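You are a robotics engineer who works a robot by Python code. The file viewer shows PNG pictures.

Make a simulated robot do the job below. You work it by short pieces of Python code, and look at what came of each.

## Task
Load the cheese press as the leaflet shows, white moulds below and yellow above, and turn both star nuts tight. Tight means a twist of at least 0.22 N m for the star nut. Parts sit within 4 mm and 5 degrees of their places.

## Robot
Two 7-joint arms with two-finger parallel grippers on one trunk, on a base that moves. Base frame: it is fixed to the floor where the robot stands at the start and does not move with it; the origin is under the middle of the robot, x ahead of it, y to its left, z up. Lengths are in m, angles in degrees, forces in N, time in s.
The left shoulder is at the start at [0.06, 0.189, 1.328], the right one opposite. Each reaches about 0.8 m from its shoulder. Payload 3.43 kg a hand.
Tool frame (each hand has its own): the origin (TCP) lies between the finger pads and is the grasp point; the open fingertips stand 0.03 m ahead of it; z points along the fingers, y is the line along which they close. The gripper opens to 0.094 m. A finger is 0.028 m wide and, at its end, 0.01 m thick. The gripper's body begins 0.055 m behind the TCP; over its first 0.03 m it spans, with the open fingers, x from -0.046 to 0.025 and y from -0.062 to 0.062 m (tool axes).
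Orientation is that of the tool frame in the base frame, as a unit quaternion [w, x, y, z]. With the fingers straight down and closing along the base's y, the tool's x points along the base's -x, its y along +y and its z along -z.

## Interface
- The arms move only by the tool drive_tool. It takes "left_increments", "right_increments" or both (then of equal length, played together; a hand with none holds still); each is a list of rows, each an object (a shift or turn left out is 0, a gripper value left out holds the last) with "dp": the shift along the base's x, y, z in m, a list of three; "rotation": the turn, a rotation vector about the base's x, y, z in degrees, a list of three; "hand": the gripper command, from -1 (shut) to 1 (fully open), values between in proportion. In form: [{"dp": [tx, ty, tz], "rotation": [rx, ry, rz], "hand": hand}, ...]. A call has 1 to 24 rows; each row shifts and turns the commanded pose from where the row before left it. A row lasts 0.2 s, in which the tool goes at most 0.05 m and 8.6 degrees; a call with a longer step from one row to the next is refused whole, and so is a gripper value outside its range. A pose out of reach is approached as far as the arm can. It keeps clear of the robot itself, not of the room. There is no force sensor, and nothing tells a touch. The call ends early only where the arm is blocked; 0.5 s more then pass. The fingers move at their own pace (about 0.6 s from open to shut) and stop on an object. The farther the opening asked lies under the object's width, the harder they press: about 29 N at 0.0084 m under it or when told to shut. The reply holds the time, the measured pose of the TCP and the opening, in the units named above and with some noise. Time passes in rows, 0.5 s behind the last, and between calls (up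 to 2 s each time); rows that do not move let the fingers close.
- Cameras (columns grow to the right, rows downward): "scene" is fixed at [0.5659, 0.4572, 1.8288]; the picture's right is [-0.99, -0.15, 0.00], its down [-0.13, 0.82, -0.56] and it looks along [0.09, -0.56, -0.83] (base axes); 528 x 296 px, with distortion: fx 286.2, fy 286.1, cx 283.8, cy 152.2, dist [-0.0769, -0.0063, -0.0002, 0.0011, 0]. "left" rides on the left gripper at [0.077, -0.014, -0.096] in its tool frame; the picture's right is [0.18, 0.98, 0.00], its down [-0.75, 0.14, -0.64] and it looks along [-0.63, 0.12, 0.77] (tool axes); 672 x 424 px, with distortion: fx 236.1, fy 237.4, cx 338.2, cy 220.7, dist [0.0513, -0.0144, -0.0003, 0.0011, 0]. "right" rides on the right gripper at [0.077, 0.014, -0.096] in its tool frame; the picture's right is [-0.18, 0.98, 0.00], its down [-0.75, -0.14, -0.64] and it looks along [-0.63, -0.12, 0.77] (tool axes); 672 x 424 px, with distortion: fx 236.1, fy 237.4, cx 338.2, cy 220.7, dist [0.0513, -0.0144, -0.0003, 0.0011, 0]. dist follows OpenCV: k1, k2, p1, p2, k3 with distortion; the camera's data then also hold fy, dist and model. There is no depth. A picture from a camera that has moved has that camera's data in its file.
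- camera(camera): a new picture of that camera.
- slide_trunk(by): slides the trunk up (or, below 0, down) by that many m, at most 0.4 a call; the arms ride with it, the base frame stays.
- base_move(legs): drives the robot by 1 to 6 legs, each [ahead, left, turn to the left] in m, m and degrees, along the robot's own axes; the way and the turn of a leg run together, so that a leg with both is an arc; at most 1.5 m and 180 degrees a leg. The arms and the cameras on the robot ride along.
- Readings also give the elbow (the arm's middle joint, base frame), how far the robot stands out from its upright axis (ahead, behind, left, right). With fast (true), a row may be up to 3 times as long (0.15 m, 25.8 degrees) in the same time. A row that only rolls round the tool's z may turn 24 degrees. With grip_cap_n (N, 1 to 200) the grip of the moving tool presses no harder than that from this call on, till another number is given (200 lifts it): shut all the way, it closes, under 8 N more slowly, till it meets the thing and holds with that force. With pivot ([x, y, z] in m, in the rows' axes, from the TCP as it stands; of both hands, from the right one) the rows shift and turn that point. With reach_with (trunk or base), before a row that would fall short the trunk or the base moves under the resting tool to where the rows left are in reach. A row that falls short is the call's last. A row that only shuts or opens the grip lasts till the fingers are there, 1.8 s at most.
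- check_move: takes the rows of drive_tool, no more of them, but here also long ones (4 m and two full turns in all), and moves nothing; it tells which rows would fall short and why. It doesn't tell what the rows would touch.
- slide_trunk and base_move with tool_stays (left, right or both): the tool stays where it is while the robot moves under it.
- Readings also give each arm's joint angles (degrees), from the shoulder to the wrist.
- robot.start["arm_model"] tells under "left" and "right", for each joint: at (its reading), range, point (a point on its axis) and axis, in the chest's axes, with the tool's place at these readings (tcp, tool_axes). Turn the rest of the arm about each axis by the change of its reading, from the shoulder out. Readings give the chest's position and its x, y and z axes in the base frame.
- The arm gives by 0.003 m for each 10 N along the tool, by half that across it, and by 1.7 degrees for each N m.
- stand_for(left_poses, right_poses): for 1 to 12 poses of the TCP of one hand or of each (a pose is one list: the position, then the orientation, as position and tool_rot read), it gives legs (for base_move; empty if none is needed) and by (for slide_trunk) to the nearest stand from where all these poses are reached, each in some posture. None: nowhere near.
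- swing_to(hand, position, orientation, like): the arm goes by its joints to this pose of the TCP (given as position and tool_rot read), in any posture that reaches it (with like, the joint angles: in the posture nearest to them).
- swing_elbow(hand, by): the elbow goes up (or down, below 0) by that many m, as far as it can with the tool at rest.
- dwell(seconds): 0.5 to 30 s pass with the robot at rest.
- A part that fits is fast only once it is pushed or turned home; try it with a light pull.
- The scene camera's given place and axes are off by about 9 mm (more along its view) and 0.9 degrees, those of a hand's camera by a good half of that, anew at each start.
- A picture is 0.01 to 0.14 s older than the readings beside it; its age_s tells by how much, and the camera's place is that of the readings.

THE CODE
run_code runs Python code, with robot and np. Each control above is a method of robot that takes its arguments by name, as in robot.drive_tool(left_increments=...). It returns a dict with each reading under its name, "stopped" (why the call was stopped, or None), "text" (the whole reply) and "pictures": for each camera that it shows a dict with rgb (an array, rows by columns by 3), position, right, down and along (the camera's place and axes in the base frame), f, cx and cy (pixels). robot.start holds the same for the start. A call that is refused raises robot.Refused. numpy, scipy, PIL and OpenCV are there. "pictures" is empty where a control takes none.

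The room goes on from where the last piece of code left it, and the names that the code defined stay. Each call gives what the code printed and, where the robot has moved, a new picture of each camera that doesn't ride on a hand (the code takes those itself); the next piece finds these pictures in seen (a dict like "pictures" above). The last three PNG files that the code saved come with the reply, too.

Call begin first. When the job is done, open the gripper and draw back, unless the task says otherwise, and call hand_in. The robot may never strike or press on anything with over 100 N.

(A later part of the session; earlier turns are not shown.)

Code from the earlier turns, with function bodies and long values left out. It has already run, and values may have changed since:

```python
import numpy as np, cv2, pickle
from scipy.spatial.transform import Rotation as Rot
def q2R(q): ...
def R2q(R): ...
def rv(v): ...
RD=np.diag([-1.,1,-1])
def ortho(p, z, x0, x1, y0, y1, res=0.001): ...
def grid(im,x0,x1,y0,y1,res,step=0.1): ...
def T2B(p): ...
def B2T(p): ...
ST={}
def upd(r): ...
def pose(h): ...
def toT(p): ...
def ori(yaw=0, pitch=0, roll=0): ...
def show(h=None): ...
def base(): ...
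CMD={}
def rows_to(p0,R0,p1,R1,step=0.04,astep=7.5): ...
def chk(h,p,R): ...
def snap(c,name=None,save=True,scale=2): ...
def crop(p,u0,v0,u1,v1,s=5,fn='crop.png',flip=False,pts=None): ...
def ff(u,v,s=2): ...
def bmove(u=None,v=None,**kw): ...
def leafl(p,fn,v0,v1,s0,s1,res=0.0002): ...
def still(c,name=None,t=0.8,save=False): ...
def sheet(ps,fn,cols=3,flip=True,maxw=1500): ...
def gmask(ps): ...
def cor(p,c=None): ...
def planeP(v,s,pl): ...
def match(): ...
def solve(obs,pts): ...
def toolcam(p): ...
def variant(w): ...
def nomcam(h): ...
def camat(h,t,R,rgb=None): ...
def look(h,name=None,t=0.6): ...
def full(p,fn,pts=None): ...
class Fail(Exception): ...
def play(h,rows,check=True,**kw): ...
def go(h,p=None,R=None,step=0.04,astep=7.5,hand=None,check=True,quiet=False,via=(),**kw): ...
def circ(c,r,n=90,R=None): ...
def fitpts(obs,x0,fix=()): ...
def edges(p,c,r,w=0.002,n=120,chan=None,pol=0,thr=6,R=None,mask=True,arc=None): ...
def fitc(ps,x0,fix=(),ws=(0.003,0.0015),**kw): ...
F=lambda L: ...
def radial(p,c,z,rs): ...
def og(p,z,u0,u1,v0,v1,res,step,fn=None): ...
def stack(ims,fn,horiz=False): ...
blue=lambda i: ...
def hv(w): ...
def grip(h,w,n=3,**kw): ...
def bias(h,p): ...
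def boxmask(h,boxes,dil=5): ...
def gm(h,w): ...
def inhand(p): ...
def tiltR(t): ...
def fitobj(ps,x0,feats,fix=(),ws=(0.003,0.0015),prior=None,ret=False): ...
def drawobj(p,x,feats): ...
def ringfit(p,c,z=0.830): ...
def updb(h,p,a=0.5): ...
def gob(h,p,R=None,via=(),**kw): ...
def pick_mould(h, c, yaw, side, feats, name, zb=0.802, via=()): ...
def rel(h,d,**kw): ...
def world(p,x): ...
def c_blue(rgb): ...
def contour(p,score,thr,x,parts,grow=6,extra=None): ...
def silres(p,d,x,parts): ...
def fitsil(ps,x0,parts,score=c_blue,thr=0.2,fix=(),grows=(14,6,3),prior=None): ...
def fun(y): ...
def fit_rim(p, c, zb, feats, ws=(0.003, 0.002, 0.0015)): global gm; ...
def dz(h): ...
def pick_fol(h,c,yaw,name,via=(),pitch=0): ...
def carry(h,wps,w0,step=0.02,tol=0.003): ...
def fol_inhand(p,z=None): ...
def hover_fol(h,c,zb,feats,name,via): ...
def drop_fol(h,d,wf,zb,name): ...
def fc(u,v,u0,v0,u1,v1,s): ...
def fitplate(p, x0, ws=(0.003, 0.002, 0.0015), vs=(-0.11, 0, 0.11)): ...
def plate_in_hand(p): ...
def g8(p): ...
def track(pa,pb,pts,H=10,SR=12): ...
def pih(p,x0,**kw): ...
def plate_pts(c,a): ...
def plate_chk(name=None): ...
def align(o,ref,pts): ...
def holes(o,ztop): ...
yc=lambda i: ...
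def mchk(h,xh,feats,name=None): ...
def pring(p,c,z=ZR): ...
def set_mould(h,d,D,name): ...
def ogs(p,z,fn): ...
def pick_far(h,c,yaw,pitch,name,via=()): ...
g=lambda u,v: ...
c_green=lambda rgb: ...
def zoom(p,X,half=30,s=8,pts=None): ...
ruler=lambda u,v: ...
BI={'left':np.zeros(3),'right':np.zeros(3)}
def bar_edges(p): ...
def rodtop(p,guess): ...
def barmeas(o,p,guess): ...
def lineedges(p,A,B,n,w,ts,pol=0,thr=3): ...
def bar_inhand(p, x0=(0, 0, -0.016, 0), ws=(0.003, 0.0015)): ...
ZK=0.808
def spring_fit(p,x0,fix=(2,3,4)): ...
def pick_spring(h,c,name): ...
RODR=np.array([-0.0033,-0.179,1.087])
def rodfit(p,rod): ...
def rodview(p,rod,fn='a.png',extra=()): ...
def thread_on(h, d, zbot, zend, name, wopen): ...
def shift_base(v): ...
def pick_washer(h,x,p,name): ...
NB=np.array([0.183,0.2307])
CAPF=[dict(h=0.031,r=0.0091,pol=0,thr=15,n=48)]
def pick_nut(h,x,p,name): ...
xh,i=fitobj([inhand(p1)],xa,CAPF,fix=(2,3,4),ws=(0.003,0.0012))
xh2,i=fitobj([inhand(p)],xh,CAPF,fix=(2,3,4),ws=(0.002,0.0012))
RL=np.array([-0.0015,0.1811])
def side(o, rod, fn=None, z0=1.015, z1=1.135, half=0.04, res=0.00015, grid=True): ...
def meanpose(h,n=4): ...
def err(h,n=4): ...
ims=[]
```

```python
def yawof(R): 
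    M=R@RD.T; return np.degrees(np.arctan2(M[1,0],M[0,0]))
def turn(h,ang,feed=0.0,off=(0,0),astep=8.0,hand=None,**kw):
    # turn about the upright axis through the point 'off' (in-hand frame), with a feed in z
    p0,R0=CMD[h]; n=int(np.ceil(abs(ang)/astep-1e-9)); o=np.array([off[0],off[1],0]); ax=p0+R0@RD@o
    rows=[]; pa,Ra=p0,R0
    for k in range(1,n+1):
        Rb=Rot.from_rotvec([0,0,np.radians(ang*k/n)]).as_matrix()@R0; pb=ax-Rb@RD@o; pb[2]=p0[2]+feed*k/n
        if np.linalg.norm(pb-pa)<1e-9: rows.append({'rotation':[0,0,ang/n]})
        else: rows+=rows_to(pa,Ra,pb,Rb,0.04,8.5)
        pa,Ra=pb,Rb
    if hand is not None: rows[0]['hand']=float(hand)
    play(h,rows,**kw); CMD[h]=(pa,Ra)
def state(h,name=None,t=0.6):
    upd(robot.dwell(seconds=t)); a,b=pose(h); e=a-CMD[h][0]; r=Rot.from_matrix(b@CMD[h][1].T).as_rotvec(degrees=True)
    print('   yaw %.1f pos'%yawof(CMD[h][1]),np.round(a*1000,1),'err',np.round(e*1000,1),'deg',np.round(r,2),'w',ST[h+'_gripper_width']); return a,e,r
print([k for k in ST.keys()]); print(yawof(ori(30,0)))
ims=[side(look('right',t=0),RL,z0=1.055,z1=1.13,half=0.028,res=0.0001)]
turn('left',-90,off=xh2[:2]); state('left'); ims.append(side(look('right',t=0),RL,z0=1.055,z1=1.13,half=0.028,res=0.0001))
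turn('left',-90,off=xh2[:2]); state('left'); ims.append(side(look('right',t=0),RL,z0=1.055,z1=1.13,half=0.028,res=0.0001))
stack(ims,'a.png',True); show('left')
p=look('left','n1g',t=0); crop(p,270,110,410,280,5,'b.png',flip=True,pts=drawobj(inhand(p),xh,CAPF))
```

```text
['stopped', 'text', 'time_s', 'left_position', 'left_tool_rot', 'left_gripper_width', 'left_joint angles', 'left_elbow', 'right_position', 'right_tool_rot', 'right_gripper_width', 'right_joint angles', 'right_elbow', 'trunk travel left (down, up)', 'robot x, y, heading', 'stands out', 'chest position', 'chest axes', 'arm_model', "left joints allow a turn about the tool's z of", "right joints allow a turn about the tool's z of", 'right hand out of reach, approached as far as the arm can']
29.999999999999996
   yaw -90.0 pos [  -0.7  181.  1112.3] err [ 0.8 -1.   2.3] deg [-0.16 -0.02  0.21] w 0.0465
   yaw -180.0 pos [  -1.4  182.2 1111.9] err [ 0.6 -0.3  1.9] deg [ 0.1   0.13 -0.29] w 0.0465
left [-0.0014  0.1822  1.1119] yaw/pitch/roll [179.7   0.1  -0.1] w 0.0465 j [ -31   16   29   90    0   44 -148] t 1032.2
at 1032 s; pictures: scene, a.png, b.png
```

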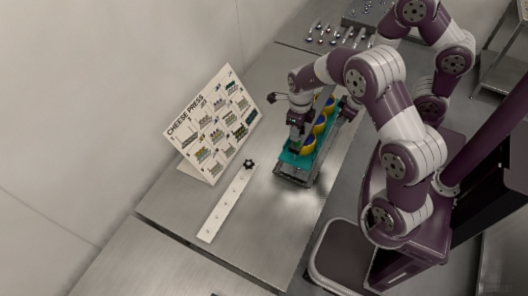

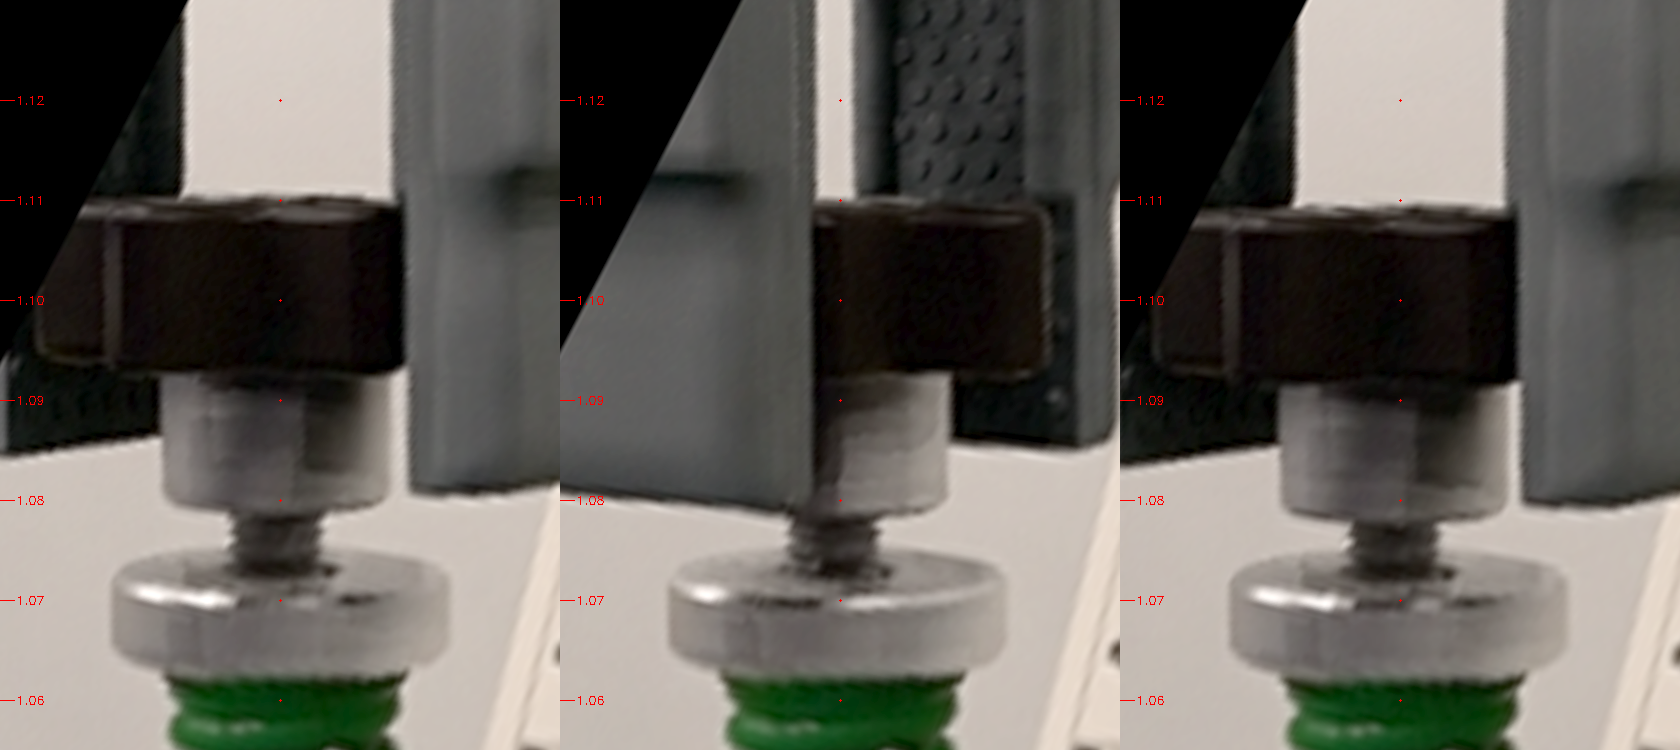

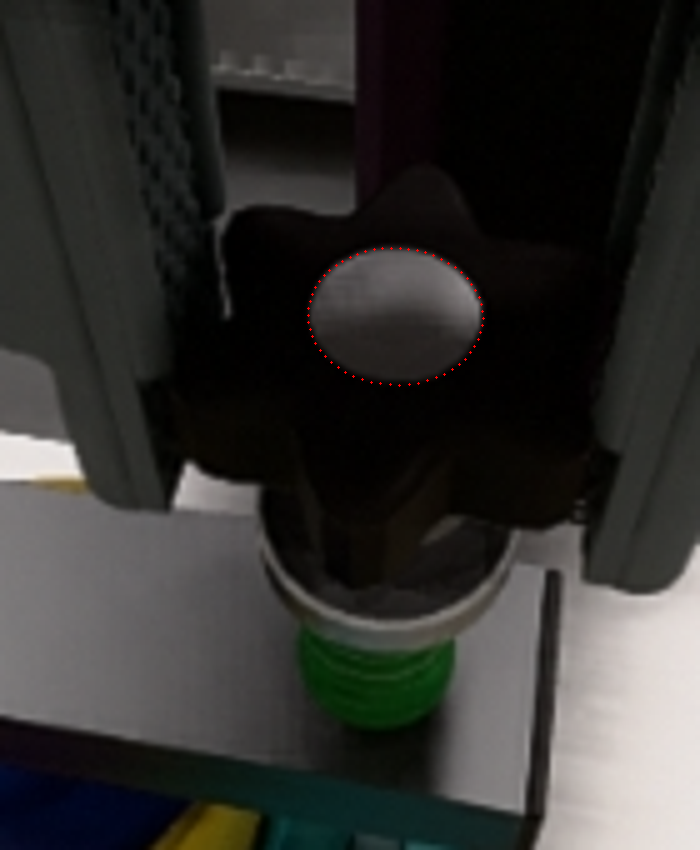

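```python
def roll(h,ang,astep=24,hand=None,**kw):
    p0,R0=CMD[h]; n=int(np.ceil(abs(ang)/astep-1e-9)); rows=[{'rotation':[0,0,ang/n]} for k in range(n)]
    if hand is not None: rows[0]['hand']=float(hand)
    play(h,rows,**kw); CMD[h]=(p0,Rot.from_rotvec([0,0,np.radians(ang)]).as_matrix()@R0)
h='left'
rel(h,[0,0,0.0019],quiet=True); grip(h,0.062,2)
ax=CMD[h][0]+CMD[h][1]@RD@np.array([xh2[0],xh2[1],0]); go(h,ax,quiet=True); print(ax)
state(h)
roll(h,300,astep=20); state(h); show(h)
p=look(h,'n1h',t=0); x,i=fitobj([inhand(p)],xh,CAPF,fix=(2,3,4),ws=(0.003,0.0012)); print(i)
crop(p,250,110,430,280,5,'b.png',flip=True,pts=drawobj(inhand(p),x,CAPF))
side(look('right',t=0),RL,'a.png',z0=1.055,z1=1.13,half=0.028,res=0.0001)
```

```text
width 0.0622
[-0.0015  0.1826  1.1119]
   yaw -180.0 pos [  -0.9  182.3 1112.4] err [ 0.6 -0.4  0.5] deg [ 0.08  0.24 -0.29] w 0.0622
   yaw 120.0 pos [  -2.3  180.6 1112. ] err [-0.8 -2.   0.1] deg [ 0.4   0.09 -0.3 ] w 0.0622
left [-0.0023  0.1806  1.112 ] yaw/pitch/roll [119.7   0.4  -0.1] w 0.0622 j [-31  17  29  91   0  44 152] t 1038.6
c [ -0.4  -0.7 -33.6] tilt [0. 0.] rms 0.43px n [48]
at 1039 s; pictures: scene, b.png, a.png
```

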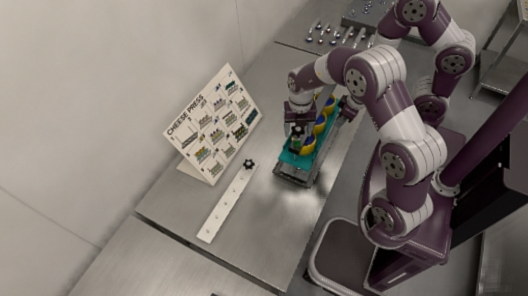

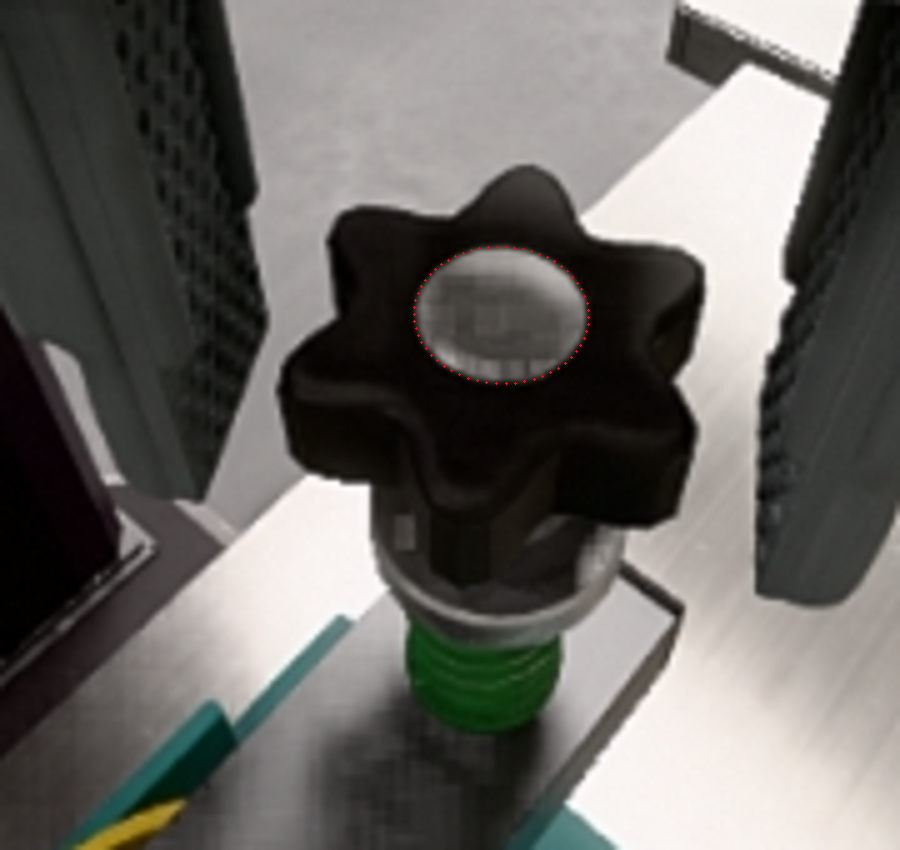

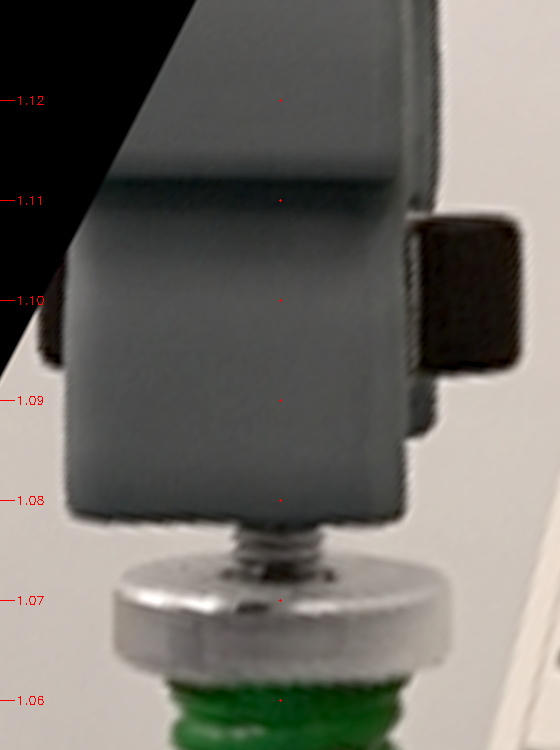

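```python
def sview(rod,oh='right',name=None): return side(look(oh,name,t=0),rod,z0=1.045,z1=1.12,half=0.026,res=0.00012)
def stroke(h,rod,ang=300,oh='right',back=True,name=None):
    grip(h,0.052,0); w=grip(h,0,2); assert 0.044<w<0.049,w
    state(h); turn(h,-ang,feed=-0.0015*ang/360); a,e,r=state(h); im=sview(rod,oh,name)
    grip(h,0.062,2)
    if back: roll(h,ang,astep=20)
    return im,e,r
ims=[]
for k in range(3):
    im,e,r=stroke('left',RL); ims.append(im)
    if abs(e[2])>0.003: break
stack(ims,'a.png',True)
```

```text
width 0.0523
width 0.0464
   yaw 120.0 pos [  -1.3  182.  1111.2] err [ 0.2 -0.7 -0.7] deg [ 0.15  0.06 -0.3 ] w 0.0464
   yaw -180.0 pos [  -0.9  181.5 1111.1] err [ 0.6 -1.1  0.5] deg [ 0.    0.   -0.29] w 0.0464
width 0.0621
width 0.0524
width 0.0462
   yaw 120.0 pos [  -1.8  181.7 1112.2] err [-0.3 -0.9  1.6] deg [0.26 0.02 0.27] w 0.0462
   yaw -180.0 pos [  -1.3  181.4 1109.9] err [ 0.2 -1.2  0.5] deg [0.1  0.13 0.4 ] w 0.0462
width 0.062
width 0.0523
width 0.0464
   yaw 120.0 pos [  -2.2  180.8 1111.7] err [-0.7 -1.8  2.3] deg [0.3  0.13 0.44] w 0.0464
   yaw -180.0 pos [  -1.3  180.4 1111.4] err [ 0.2 -2.2  3.3] deg [0.1  0.13 0.18] w 0.0464
width 0.0624
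at 1086 s; pictures: scene, a.png
```

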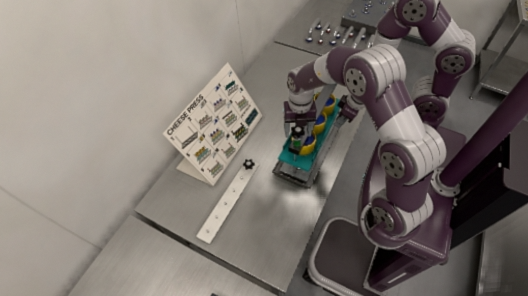

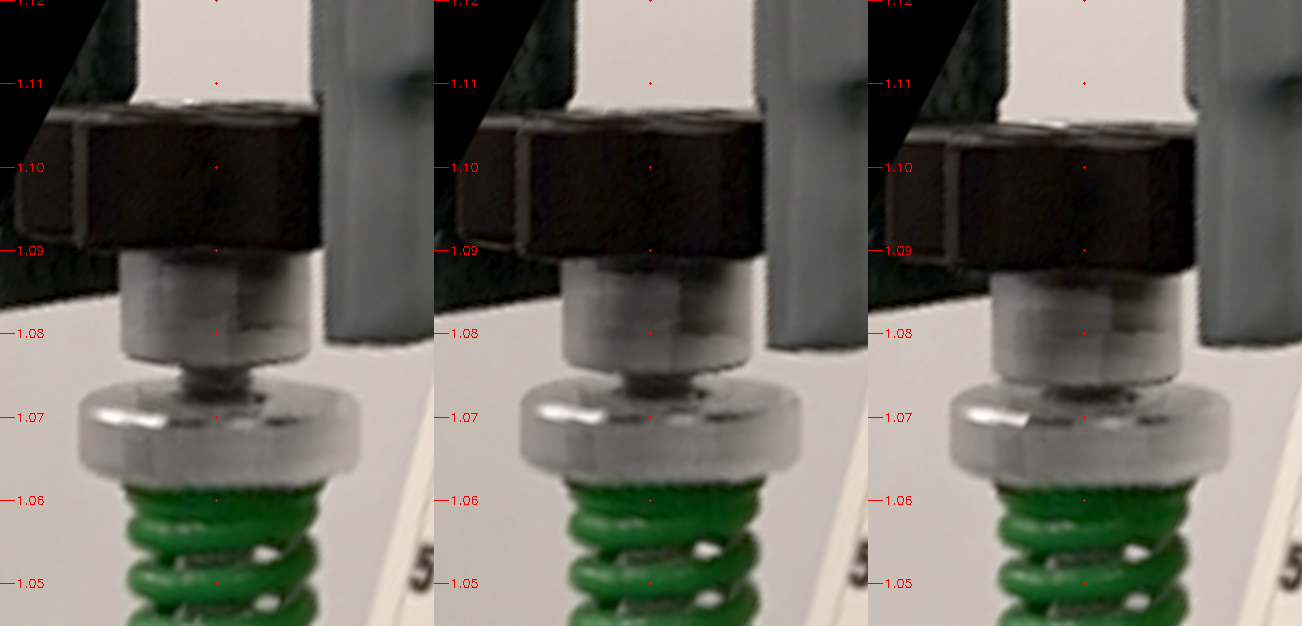

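```python
print(rows_to(np.zeros(3),np.eye(3),np.array([0,0,-0.000033]),Rot.from_rotvec([0,0,0.1]).as_matrix(),0.04,8.5))
state('left')
```

```text
[{'dp': [0.0, 0.0, -3.2999999999999996e-05], 'rotation': [0.0, 0.0, 5.729577951308232]}]
   yaw 120.0 pos [  -0.9  181.7 1113.4] err [ 0.6 -1.   5.3] deg [0.15 0.06 0.44] w 0.0624
at 1087 s; pictures: scene
```

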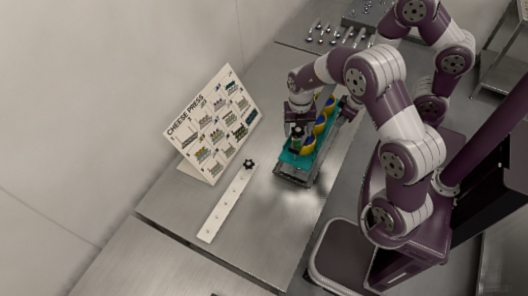

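```python
h='left'
print(ST['text'])
a,b=pose(h); CMD[h]=(np.array([CMD[h][0][0],CMD[h][0][1],a[2]]),CMD[h][1])
rel(h,[0,0,-0.003],step=0.0015,quiet=True); state(h)
rel(h,[0,0,-0.002],step=0.001,quiet=True); state(h)
p=look(h,'n1i',t=0); x,i=fitobj([inhand(p)],xh,CAPF,fix=(3,4),ws=(0.003,0.0012,0.001)); print(i)
sview(RL).save('a.png')
```

```text
time_s: 1087.1
left_position: [0.6059, -0.1222, 1.1134]
left_tool_rot: [-0.001, 0.784, -0.621, -0.001]
left_gripper_width: 0.0624
left_joint angles: [-31.2, 17.2, 27.4, 91.7, -0.2, 43.7, 152.6]
left_elbow: [0.4645, 0.0354, 1.4929]
right_position: [0.4578, -0.2485, 1.0399]
right_tool_rot: [0.144, 0.147, 0.978, -0.024]
right_gripper_width: 0.0197
right_joint angles: [-2.4, 1.1, 39.8, 137.2, 2.6, -15.0, -1.0]
right_elbow: [0.3578, -0.2161, 1.5046]
trunk travel left (down, up): [-0.822, 0.168]
robot x, y, heading: [0.231, 0.0148, -18.3]
stands out: [0.477, 0.261, 0.278, 0.258]
chest position: [0.2314, 0.0141, 1.2502]
chest axes: [[0.9511, -0.3089, -0.0011], [0.3089, 0.9511, 0.0005], [0.0008, -0.0008, 1.0]]
   yaw 120.0 pos [  -1.3  180.6 1110.1] err [ 0.2 -2.  -0.3] deg [0.15 0.06 0.44] w 0.0624
   yaw 120.0 pos [  -1.5  180.2 1107.1] err [ 0.  -2.4 -1.3] deg [0.15 0.06 0.44] w 0.0624
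c [  1.8  -0.  -35. ] tilt [0. 0.] rms 0.16px n [48]
at 1089 s; pictures: scene, a.png
```

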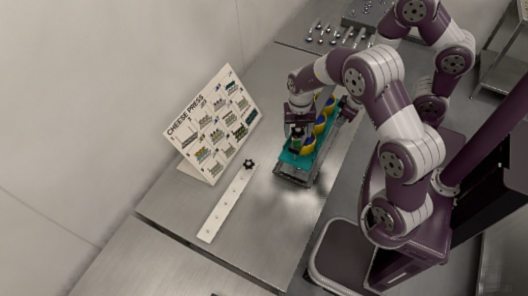

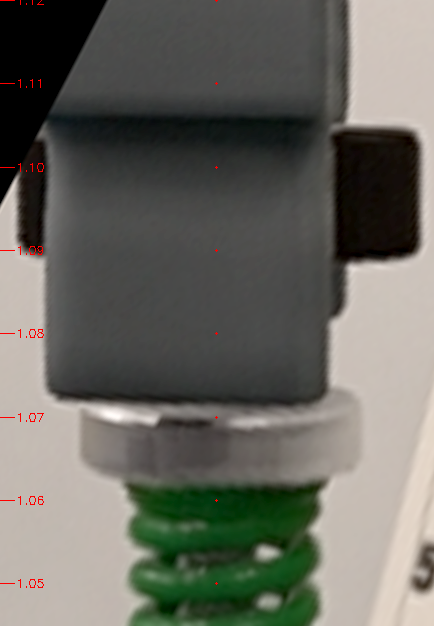

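```python
def stroke(h,rod,ang=300,oh='right',back=True,name=None,astep=12):
    grip(h,0.052,0); w=grip(h,0,2); assert 0.044<w<0.049,w
    state(h); rel(h,[0,0,-0.0015*ang/360],quiet=True); roll(h,-ang,astep=astep); a,e,r=state(h); im=sview(rod,oh,name)
    grip(h,0.062,2)
    if back: roll(h,ang,astep=20)
    return im,e,r
im,e,r=stroke('left',RL,back=False); state('left')
rel('left',[0,0,0.06],step=0.015,quiet=True); roll('left',180,astep=20); show('left')
stack([im,sview(RL,name='o3')],'a.png',True)
```

```text
width 0.0522
width 0.0462
   yaw 120.0 pos [  -1.3  180.3 1107.4] err [ 0.2 -2.3 -1. ] deg [0.34 0.24 0.44] w 0.0462
   yaw -180.0 pos [  -1.7  180.7 1105.8] err [-0.2 -1.9 -1.4] deg [0.   0.   0.06] w 0.0462
width 0.062
   yaw -180.0 pos [  -1.7  180.8 1105.2] err [-0.2 -1.9 -2. ] deg [-0.02  0.11  0.4 ] w 0.062
left [-0.0013  0.1808  1.1662] yaw/pitch/roll [ 0.9 -0.   0.1] w 0.062 j [-31  14  23  91   0  52  33] t 1103.6
at 1104 s; pictures: scene, a.png
```

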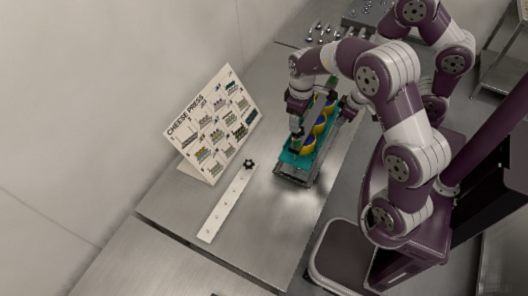

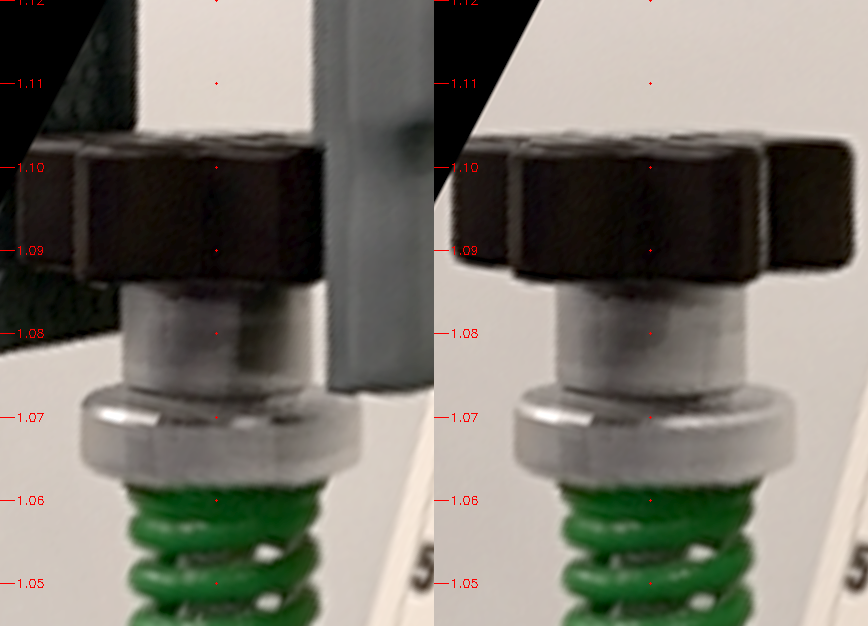

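```python
go('right',[-0.11,-0.12,1.19],ori(0,0),via=[([-0.115,0.0,1.09],ori(0,5))],quiet=True)
CMD.pop('left'); BI['left']=np.zeros(3)
gob('left',[NB[0],NB[1],0.895],ori(-90,0),via=[([0.02,0.22,1.17],ori(0,0)),([0.11,0.27,1.13],ori(0,0)),([0.16,0.26,1.02],ori(-30,0)),([NB[0]-0.005,NB[1],0.95],ori(-90,0))],hand=hv(0.060))
p=look('left','n2a'); updb('left',p,0.8)
x,i=fitobj([p],[*NB,ZK,0,0],CAPF,fix=(2,3,4),ws=(0.003,0.0015)); print(i)
crop(p,270,100,410,270,5,'a.png',flip=True,pts=drawobj(p,x,CAPF))
```

```text
left [0.1847 0.2297 0.8939] yaw/pitch/roll [-90.2  -0.1  -0.1] w 0.0598 j [-16  79  12  39   0  50 -73] t 1110.1
   err mm [ 1.7 -1.  -1.1] deg 0.2
c [183.  229.7 808. ] tilt [0. 0.] rms 0.22px n [48]
at 1111 s; pictures: scene, a.png
```

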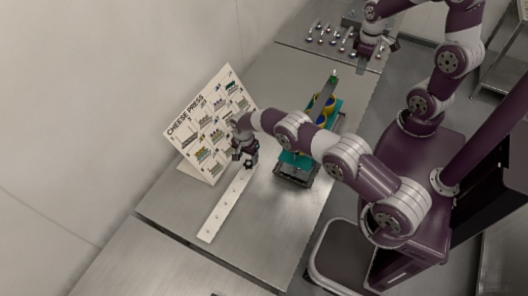

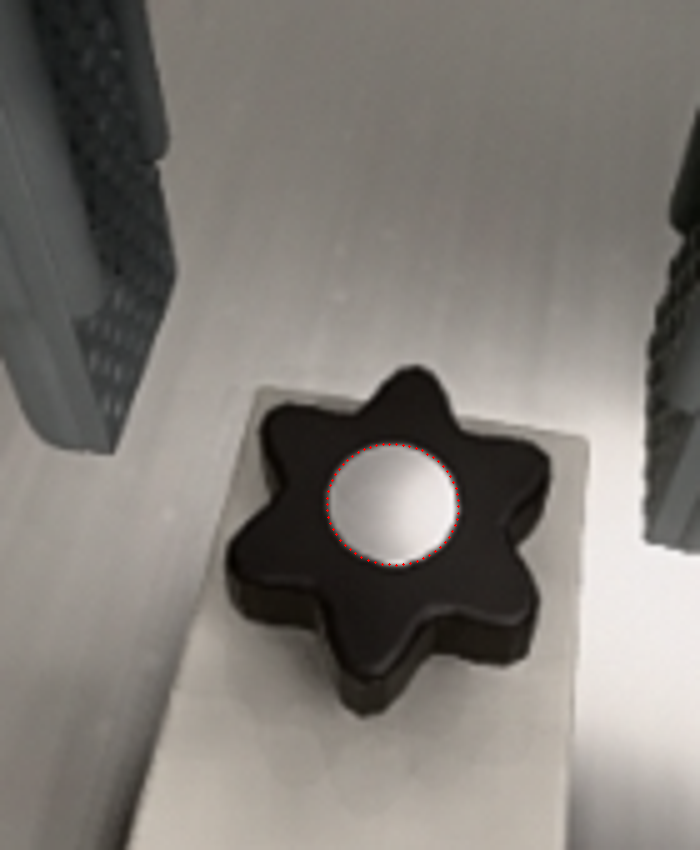

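```python
def pick_nut(h,x,p,name):
    rel(h,[*(x[:2]-p['tcp'][:2]),0.872-p['tcp'][2]],step=0.01,quiet=True)
    q=look(h,name+'b'); updb(h,q,0.8); x2,i=fitobj([q],x,CAPF,fix=(2,3,4),ws=(0.002,0.0012)); print(i,q['tcp'])
    rel(h,[*(x2[:2]-q['tcp'][:2]),0.843-q['tcp'][2]],step=0.006,quiet=True); dz(h)
    grip(h,0.052,1); w=grip(h,0,3); assert 0.044<w<0.049
    p0=look(h,name+'c'); print(p0['tcp'])
    rel(h,[0,0,0.034],step=0.004,quiet=True); dz(h)
    p1=look(h,name+'d'); x0=[0,0,ZK-p0['tcp'][2],0,0]
    xa,i=fitobj([inhand(p0)],x0,CAPF,fix=(2,3,4),ws=(0.003,0.0012)); print(i)
    xh,i=fitobj([inhand(p1)],x0,CAPF,fix=(2,3,4),ws=(0.003,0.0012)); print(i,p1['w'])
    stack([crop(q,270,110,410,280,5,None,flip=True,pts=drawobj(inhand(q),xh,CAPF)) for q in(p0,p1)],'a.png',True); return xh,w
xh,w=pick_nut('left',x,p,'n2')
```

```text
c [183.3 230.5 808. ] tilt [0. 0.] rms 0.21px n [48] [0.183  0.2309 0.8725]
   rel. err mm [-0.2 -0.5 -0.3] z 0.8426
width 0.0519
width 0.0465
[0.1821 0.2299 0.8431]
   rel. err mm [ 0.4  0.5 -0.6] z 0.8763
c [  0.1   0.1 -35.1] tilt [0. 0.] rms 0.23px n [48]
c [  0.1   0.1 -35.1] tilt [0. 0.] rms 0.23px n [48] 0.0465
at 1119 s; pictures: scene, a.png
```

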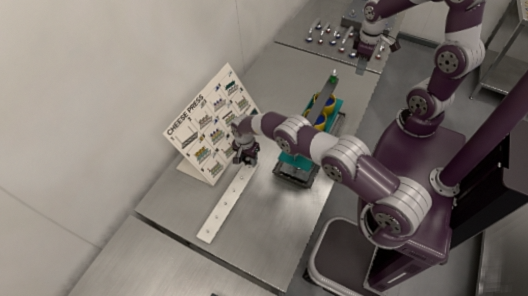

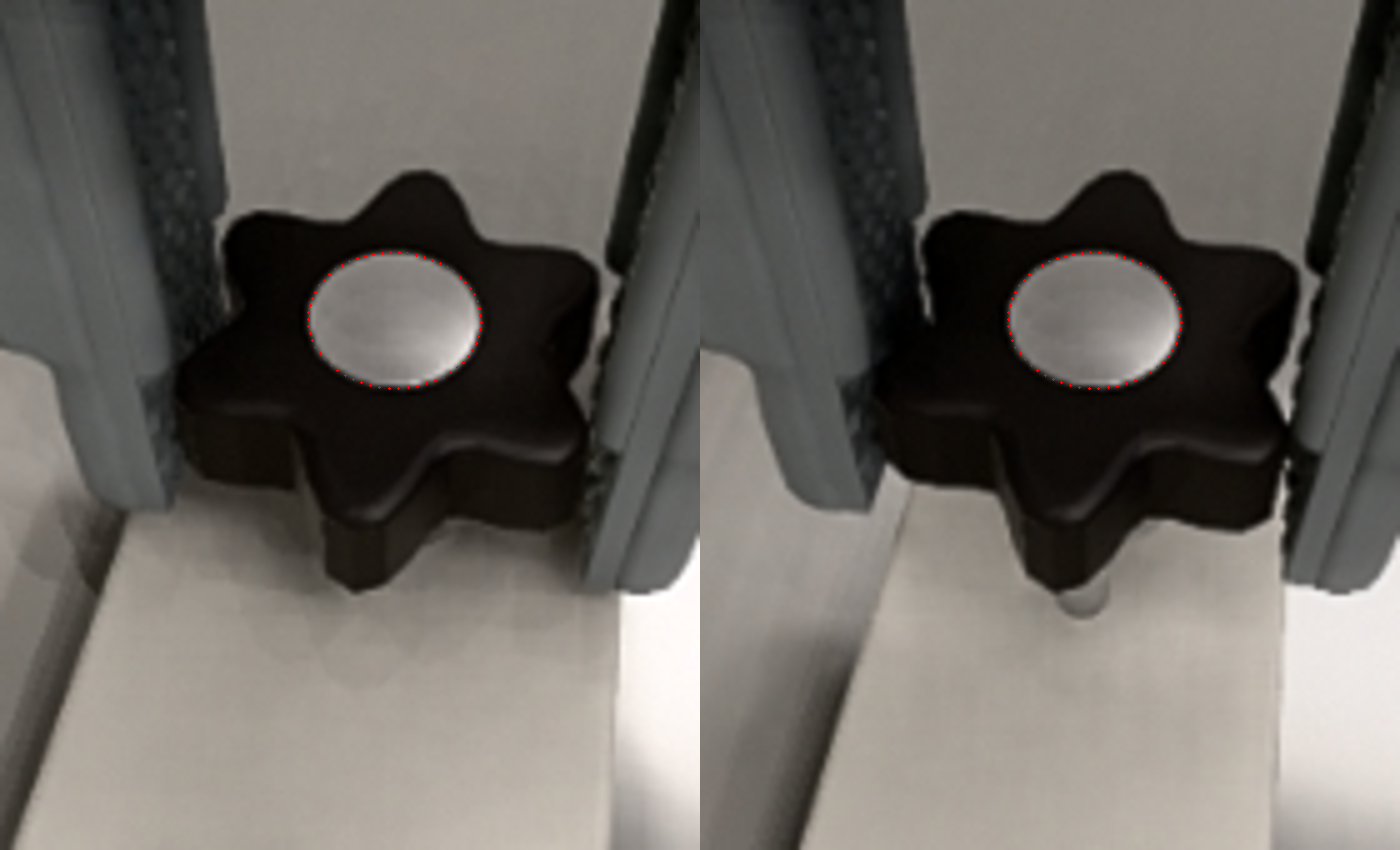

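```python
carry('left',[([0.175,0.24,0.96],ori(-90,0)),([0.14,0.27,1.08],ori(-20,0)),([0.08,0.25,1.178],ori(0,0)),([-0.003,0.125,1.178],ori(0,0))],w)
shift_base(-0.10); show()
carry('left',[([RODR[0],RODR[1],1.175],ori(0,0))],w)
p=look('left','n2e'); updb('left',p,0.8); show('left')
xh2,i=fitobj([inhand(p)],xh,CAPF,fix=(2,3,4),ws=(0.002,0.0012)); print('nut',i)
xr,i=rodfit(p,RODR); print('rod',i); print('tcp',p['tcp'],'nut world',world(p,xh2))
stack([rodview(p,xr[:3],None),crop(p,280,130,410,290,6,None,flip=True,pts=drawobj(inhand(p),xh2,CAPF))],'a.png',True)
print(chk('right',np.array([-0.107,-0.345,1.04]),ori(0,17)))
```

```text
TEXT: ['left hand out of reach, approached as far as the arm can: row 6 (row 6: joint 6 at its end (1 is at the shoulder); short by 0.006 m and 1.0 degrees)']
left [0.0827 0.2512 1.172 ] yaw/pitch/roll [-1.1  0.1  0. ] w 0.0465 j [-17  26  13  85   0  56  17] t 1125.4
Traceback (most recent call last):
  File "code59", line 4, in carry
    gob(h,q,R,step=step,quiet=True); w=ST[h+'_gripper_width']
    ~~~^^^^^^^^^^^^^^^^^^^^^^^^^^^^
  File "code39", line 6, in gob
    return go(h,np.array(p)-BI[h],R,via=[(None if q is None else np.array(q)-BI[h],r) for q,r in via],**kw)
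  File "code24", line 22, in go
    r=play(h,rows,check,**kw); CMD[h]=(p1,R1)
  File "code24", line 14, in play
    if r['stopped'] or any('short' in l for l in ex): CMD.pop(h,None); show(h); raise Fail('stopped/short')
                                                                                ^^^^^^^^^^^^^^^^^^^^^^^^^^^
Fail: stopped/short
at 1125 s; pictures: scene
```

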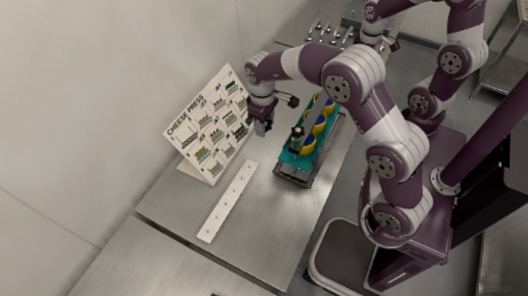

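```python
upd(robot.slide_trunk(by=0.04)); CMD.clear(); show()
carry('left',[([0.03,0.2,1.185],ori(0,0)),([-0.003,0.125,1.18],ori(0,0))],w)
shift_base(-0.10); show()
carry('left',[([RODR[0],RODR[1],1.175],ori(0,0))],w)
p=look('left','n2e'); updb('left',p,0.8); show('left')
xh2,i=fitobj([inhand(p)],xh,CAPF,fix=(2,3,4),ws=(0.002,0.0012)); print('nut',i)
xr,i=rodfit(p,RODR); print('rod',i); print('tcp',p['tcp'],'nut world',world(p,xh2))
stack([rodview(p,xr[:3],None),crop(p,280,130,410,290,6,None,flip=True,pts=drawobj(inhand(p),xh2,CAPF))],'a.png',True)
print(chk('right',np.array([-0.107,-0.345,1.04]),ori(0,17)))
```

```text
left [0.0814 0.2509 1.2114] yaw/pitch/roll [-1.1  0.1  0. ] w 0.0465 j [-18  27  10  87   0  56  17] t 1126.5
right [-0.11   -0.1176  1.2305] yaw/pitch/roll [ 0.1 -0.1 -0.2] w 0.0197 j [ 28  -8  21 121   0  46 -29] t 1126.5
carried, width 0.0465
base [-0.3981 -0.1007 -0.6   ]
left [-0.0016 -0.1764  1.1808] yaw/pitch/roll [ 0.3 -0.   0. ] w 0.0465 j [-38  26  13  91   0  49  38] t 1131.9
right [-0.1058 -0.4218  1.2296] yaw/pitch/roll [ 0.2 -0.   0. ] w 0.0197 j [ 28  -8  21 121   0  46 -29] t 1131.9
carried, width 0.0465
left [-0.0039 -0.1779  1.1748] yaw/pitch/roll [ 0.3  0.  -0.1] w 0.0465 j [-38  26  14  92   0  48  39] t 1133.1
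nut c [  0.1   0.1 -35.1] tilt [0. 0.] rms 0.23px n [48]
rod c [  -3.5 -179.2 1087. ] tilt [0. 0.] rms 0.66px n [46]
tcp [-0.0048 -0.179   1.1749] nut world [-0.0046 -0.179   1.1398]
every row is in reach
at 1133 s; pictures: scene, a.png
```

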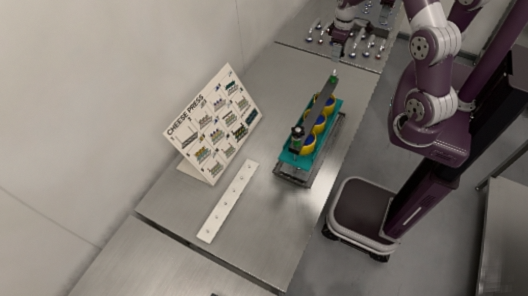

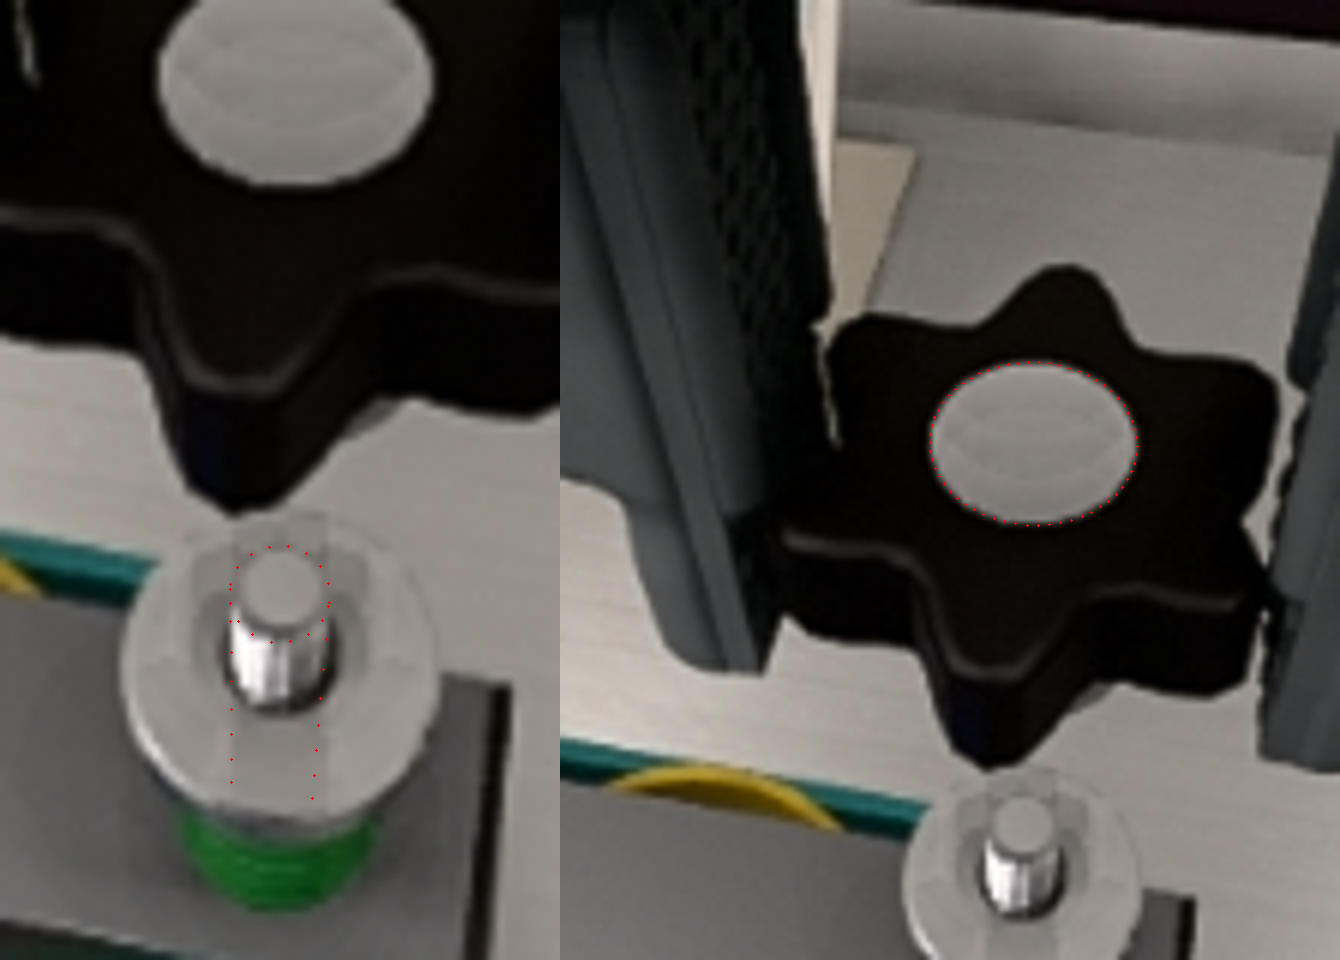

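```python
go('right',[-0.107,-0.345,1.04],ori(0,17),via=[([-0.11,-0.37,1.12],ori(0,8))],quiet=True)
RR=np.array([-0.0037,-0.1792])
d=RR-world(p,xh2)[:2]; print(d)
rel('left',[d[0],d[1],0],quiet=True); rel('left',[0,0,1.128-p['tcp'][2]],step=0.008,quiet=True)
p=look('left','n2f'); updb('left',p,0.8); print(p['tcp'],world(p,xh2)); o=look('right','o4',t=0); show()
full(o,'b.png'); side(o,RR,'a.png',res=0.00012)
```

```text
[ 0.0009 -0.0002]
[-0.0037 -0.1791  1.1281] [-0.0036 -0.1791  1.093 ]
left [-0.003  -0.179   1.1282] yaw/pitch/roll [ 0.4  0.  -0.1] w 0.0465 j [-38  32  13  94   0  41  39] t 1138.3
right [-0.1085 -0.3462  1.0398] yaw/pitch/roll [ 0.  16.8 -0.1] w 0.0197 j [  17  -17   74  114  148    9 -165] t 1138.3
at 1138 s; pictures: scene, b.png, a.png
```

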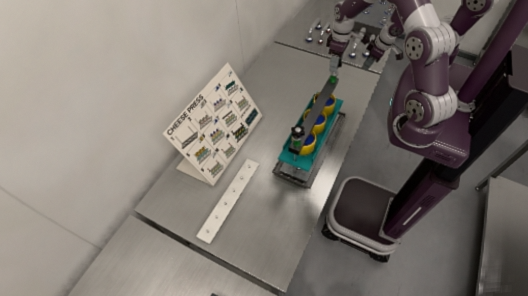

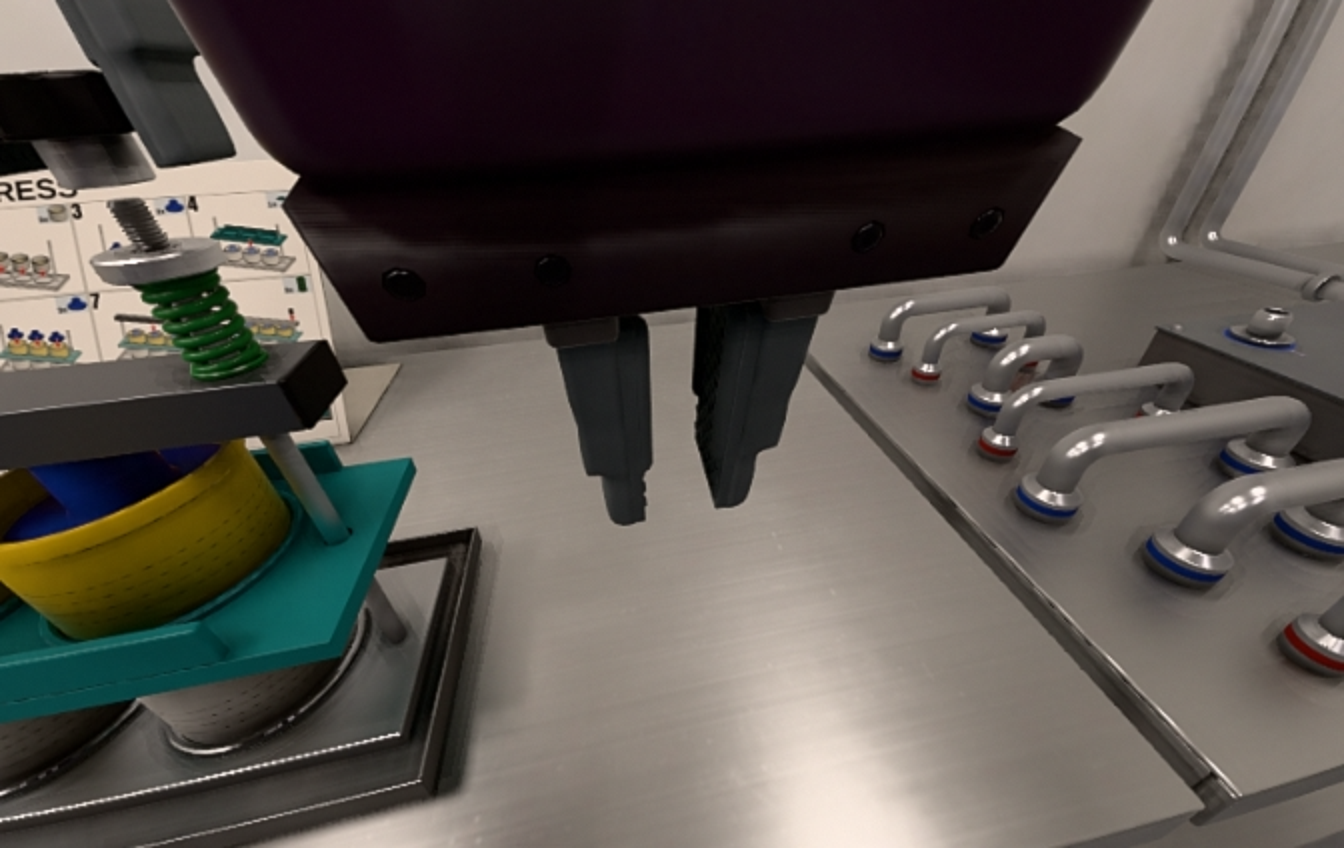

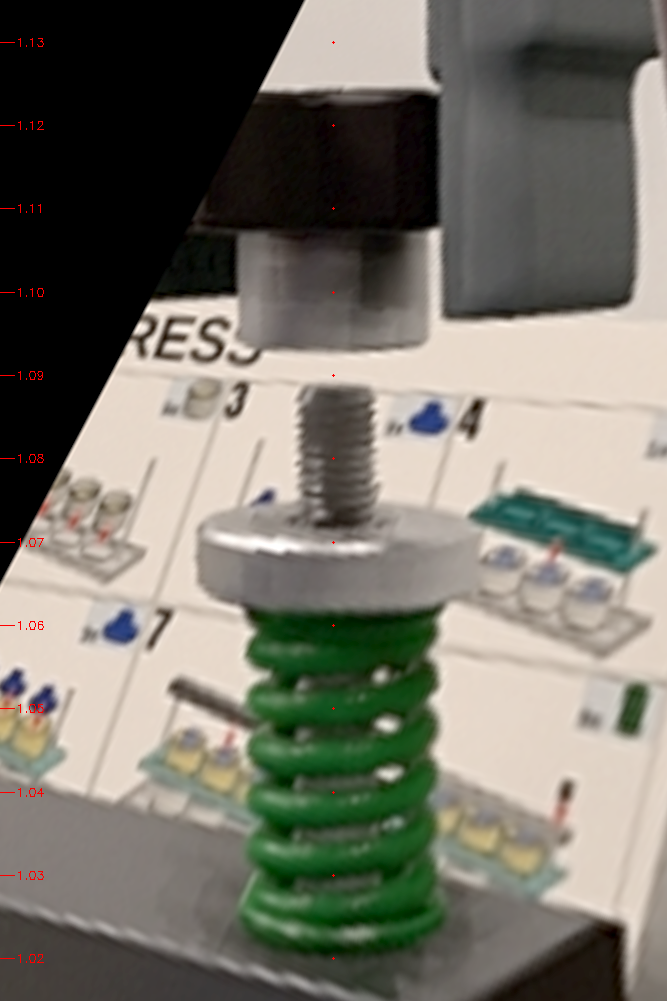

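```python
ims=[]; a0,e0,r0=state('left')
for d in (0.008,0.004,0.002,0.002):
    rel('left',[0,0,-d],step=0.002,quiet=True); a,e,r=state('left'); ims.append(sview(RR))
    if e[2]-e0[2]>0.0022: break
stack(ims,'a.png',True)
```

```text
yaw 0.0 pos [  -3.  -179.  1128.2] err [-0.6  0.2  0.1] deg [0.  0.  0.4] w 0.0465
   yaw 0.0 pos [  -2.6 -179.2 1121.6] err [-0.3  0.   1.5] deg [0.  0.  0.4] w 0.0465
   yaw 0.0 pos [  -2.2 -179.1 1116.9] err [0.1 0.1 0.8] deg [0.  0.  0.4] w 0.0465
   yaw 0.0 pos [  -2.7 -178.6 1112.9] err [-0.4  0.6 -1.2] deg [-0.1  -0.13  0.29] w 0.0465
   yaw 0.0 pos [  -2.7 -178.6 1112.9] err [-0.4  0.6  0.8] deg [-0.1  -0.13  0.29] w 0.0465
at 1144 s; pictures: scene, a.png
```

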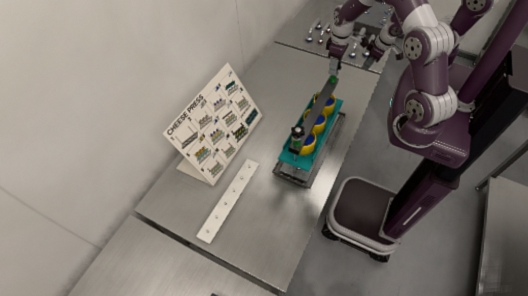

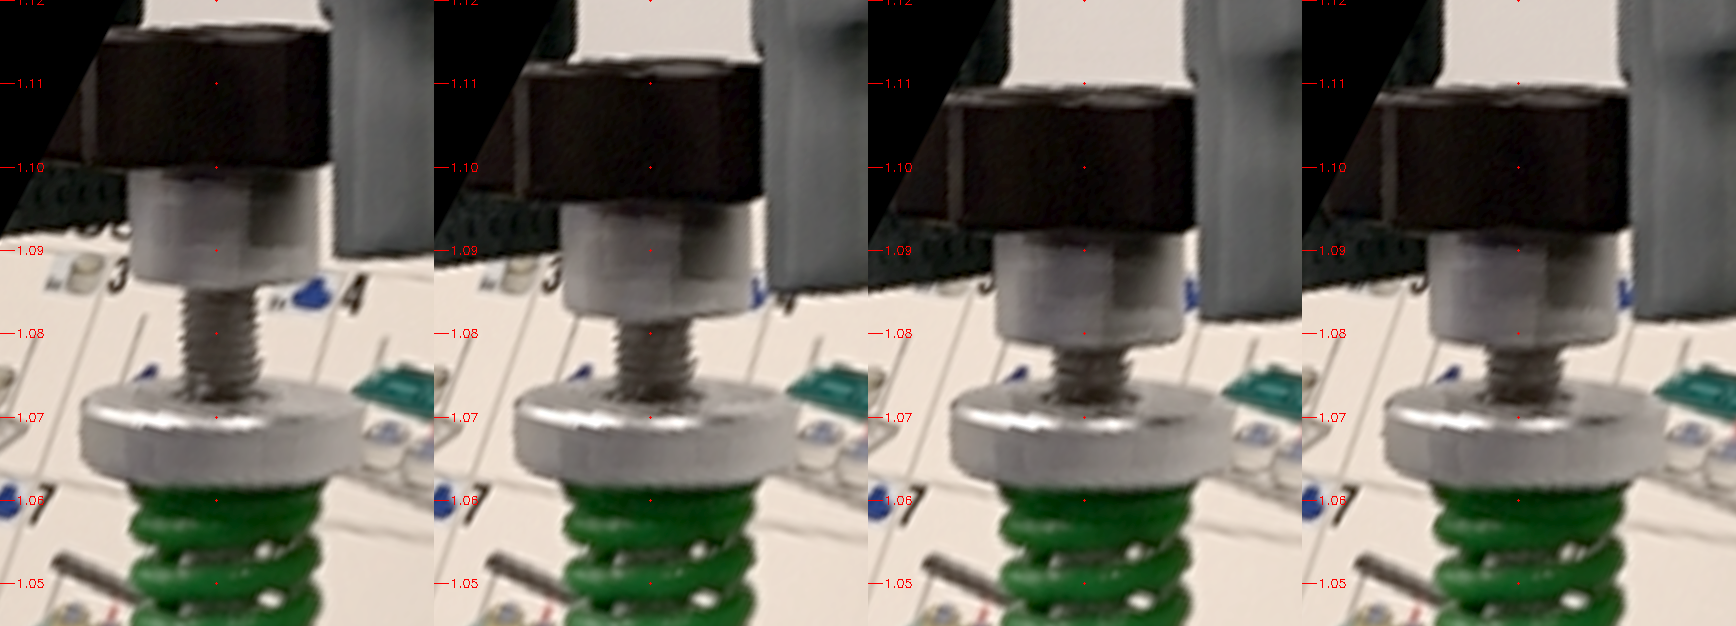

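```python
h='left'
rel(h,[0,0,-0.001],quiet=True); roll(h,-180,astep=8); state(h); ims=[sview(RR)]
rel(h,[0,0,0.0015],quiet=True); grip(h,0.062,2); state(h); roll(h,300,astep=20); show(h)
p=look(h,'n2h',t=0.5); x,i=fitobj([inhand(p)],xh,CAPF,fix=(3,4),ws=(0.003,0.0012,0.001)); print(i)
im,e,r=stroke(h,RR); ims.append(im)
stack(ims,'a.png',True)
```

```text
yaw -180.0 pos [  -2.5 -180.  1112.6] err [-0.1 -0.8  1.5] deg [0.   0.   0.06] w 0.0465
width 0.0622
   yaw -180.0 pos [  -2.7 -180.6 1112.8] err [-0.4 -1.4  0.2] deg [0.11 0.02 0.06] w 0.0622
left [-0.0026 -0.1786  1.1119] yaw/pitch/roll [120.3   0.3  -0.2] w 0.0622 j [-38  31  19  90   0  40 159] t 1155.6
c [  2.1  -0.2 -37.2] tilt [0. 0.] rms 0.19px n [48]
width 0.0519
width 0.0463
   yaw 120.0 pos [  -3.8 -180.  1112.2] err [-1.5 -0.8 -0.4] deg [ 0.28 -0.23 -0.14] w 0.0463
   yaw -180.0 pos [  -2.9 -178.3 1110.6] err [-0.5  0.9 -0.7] deg [ 0.32  0.16 -0.29] w 0.0463
width 0.0623
at 1169 s; pictures: scene, a.png
```

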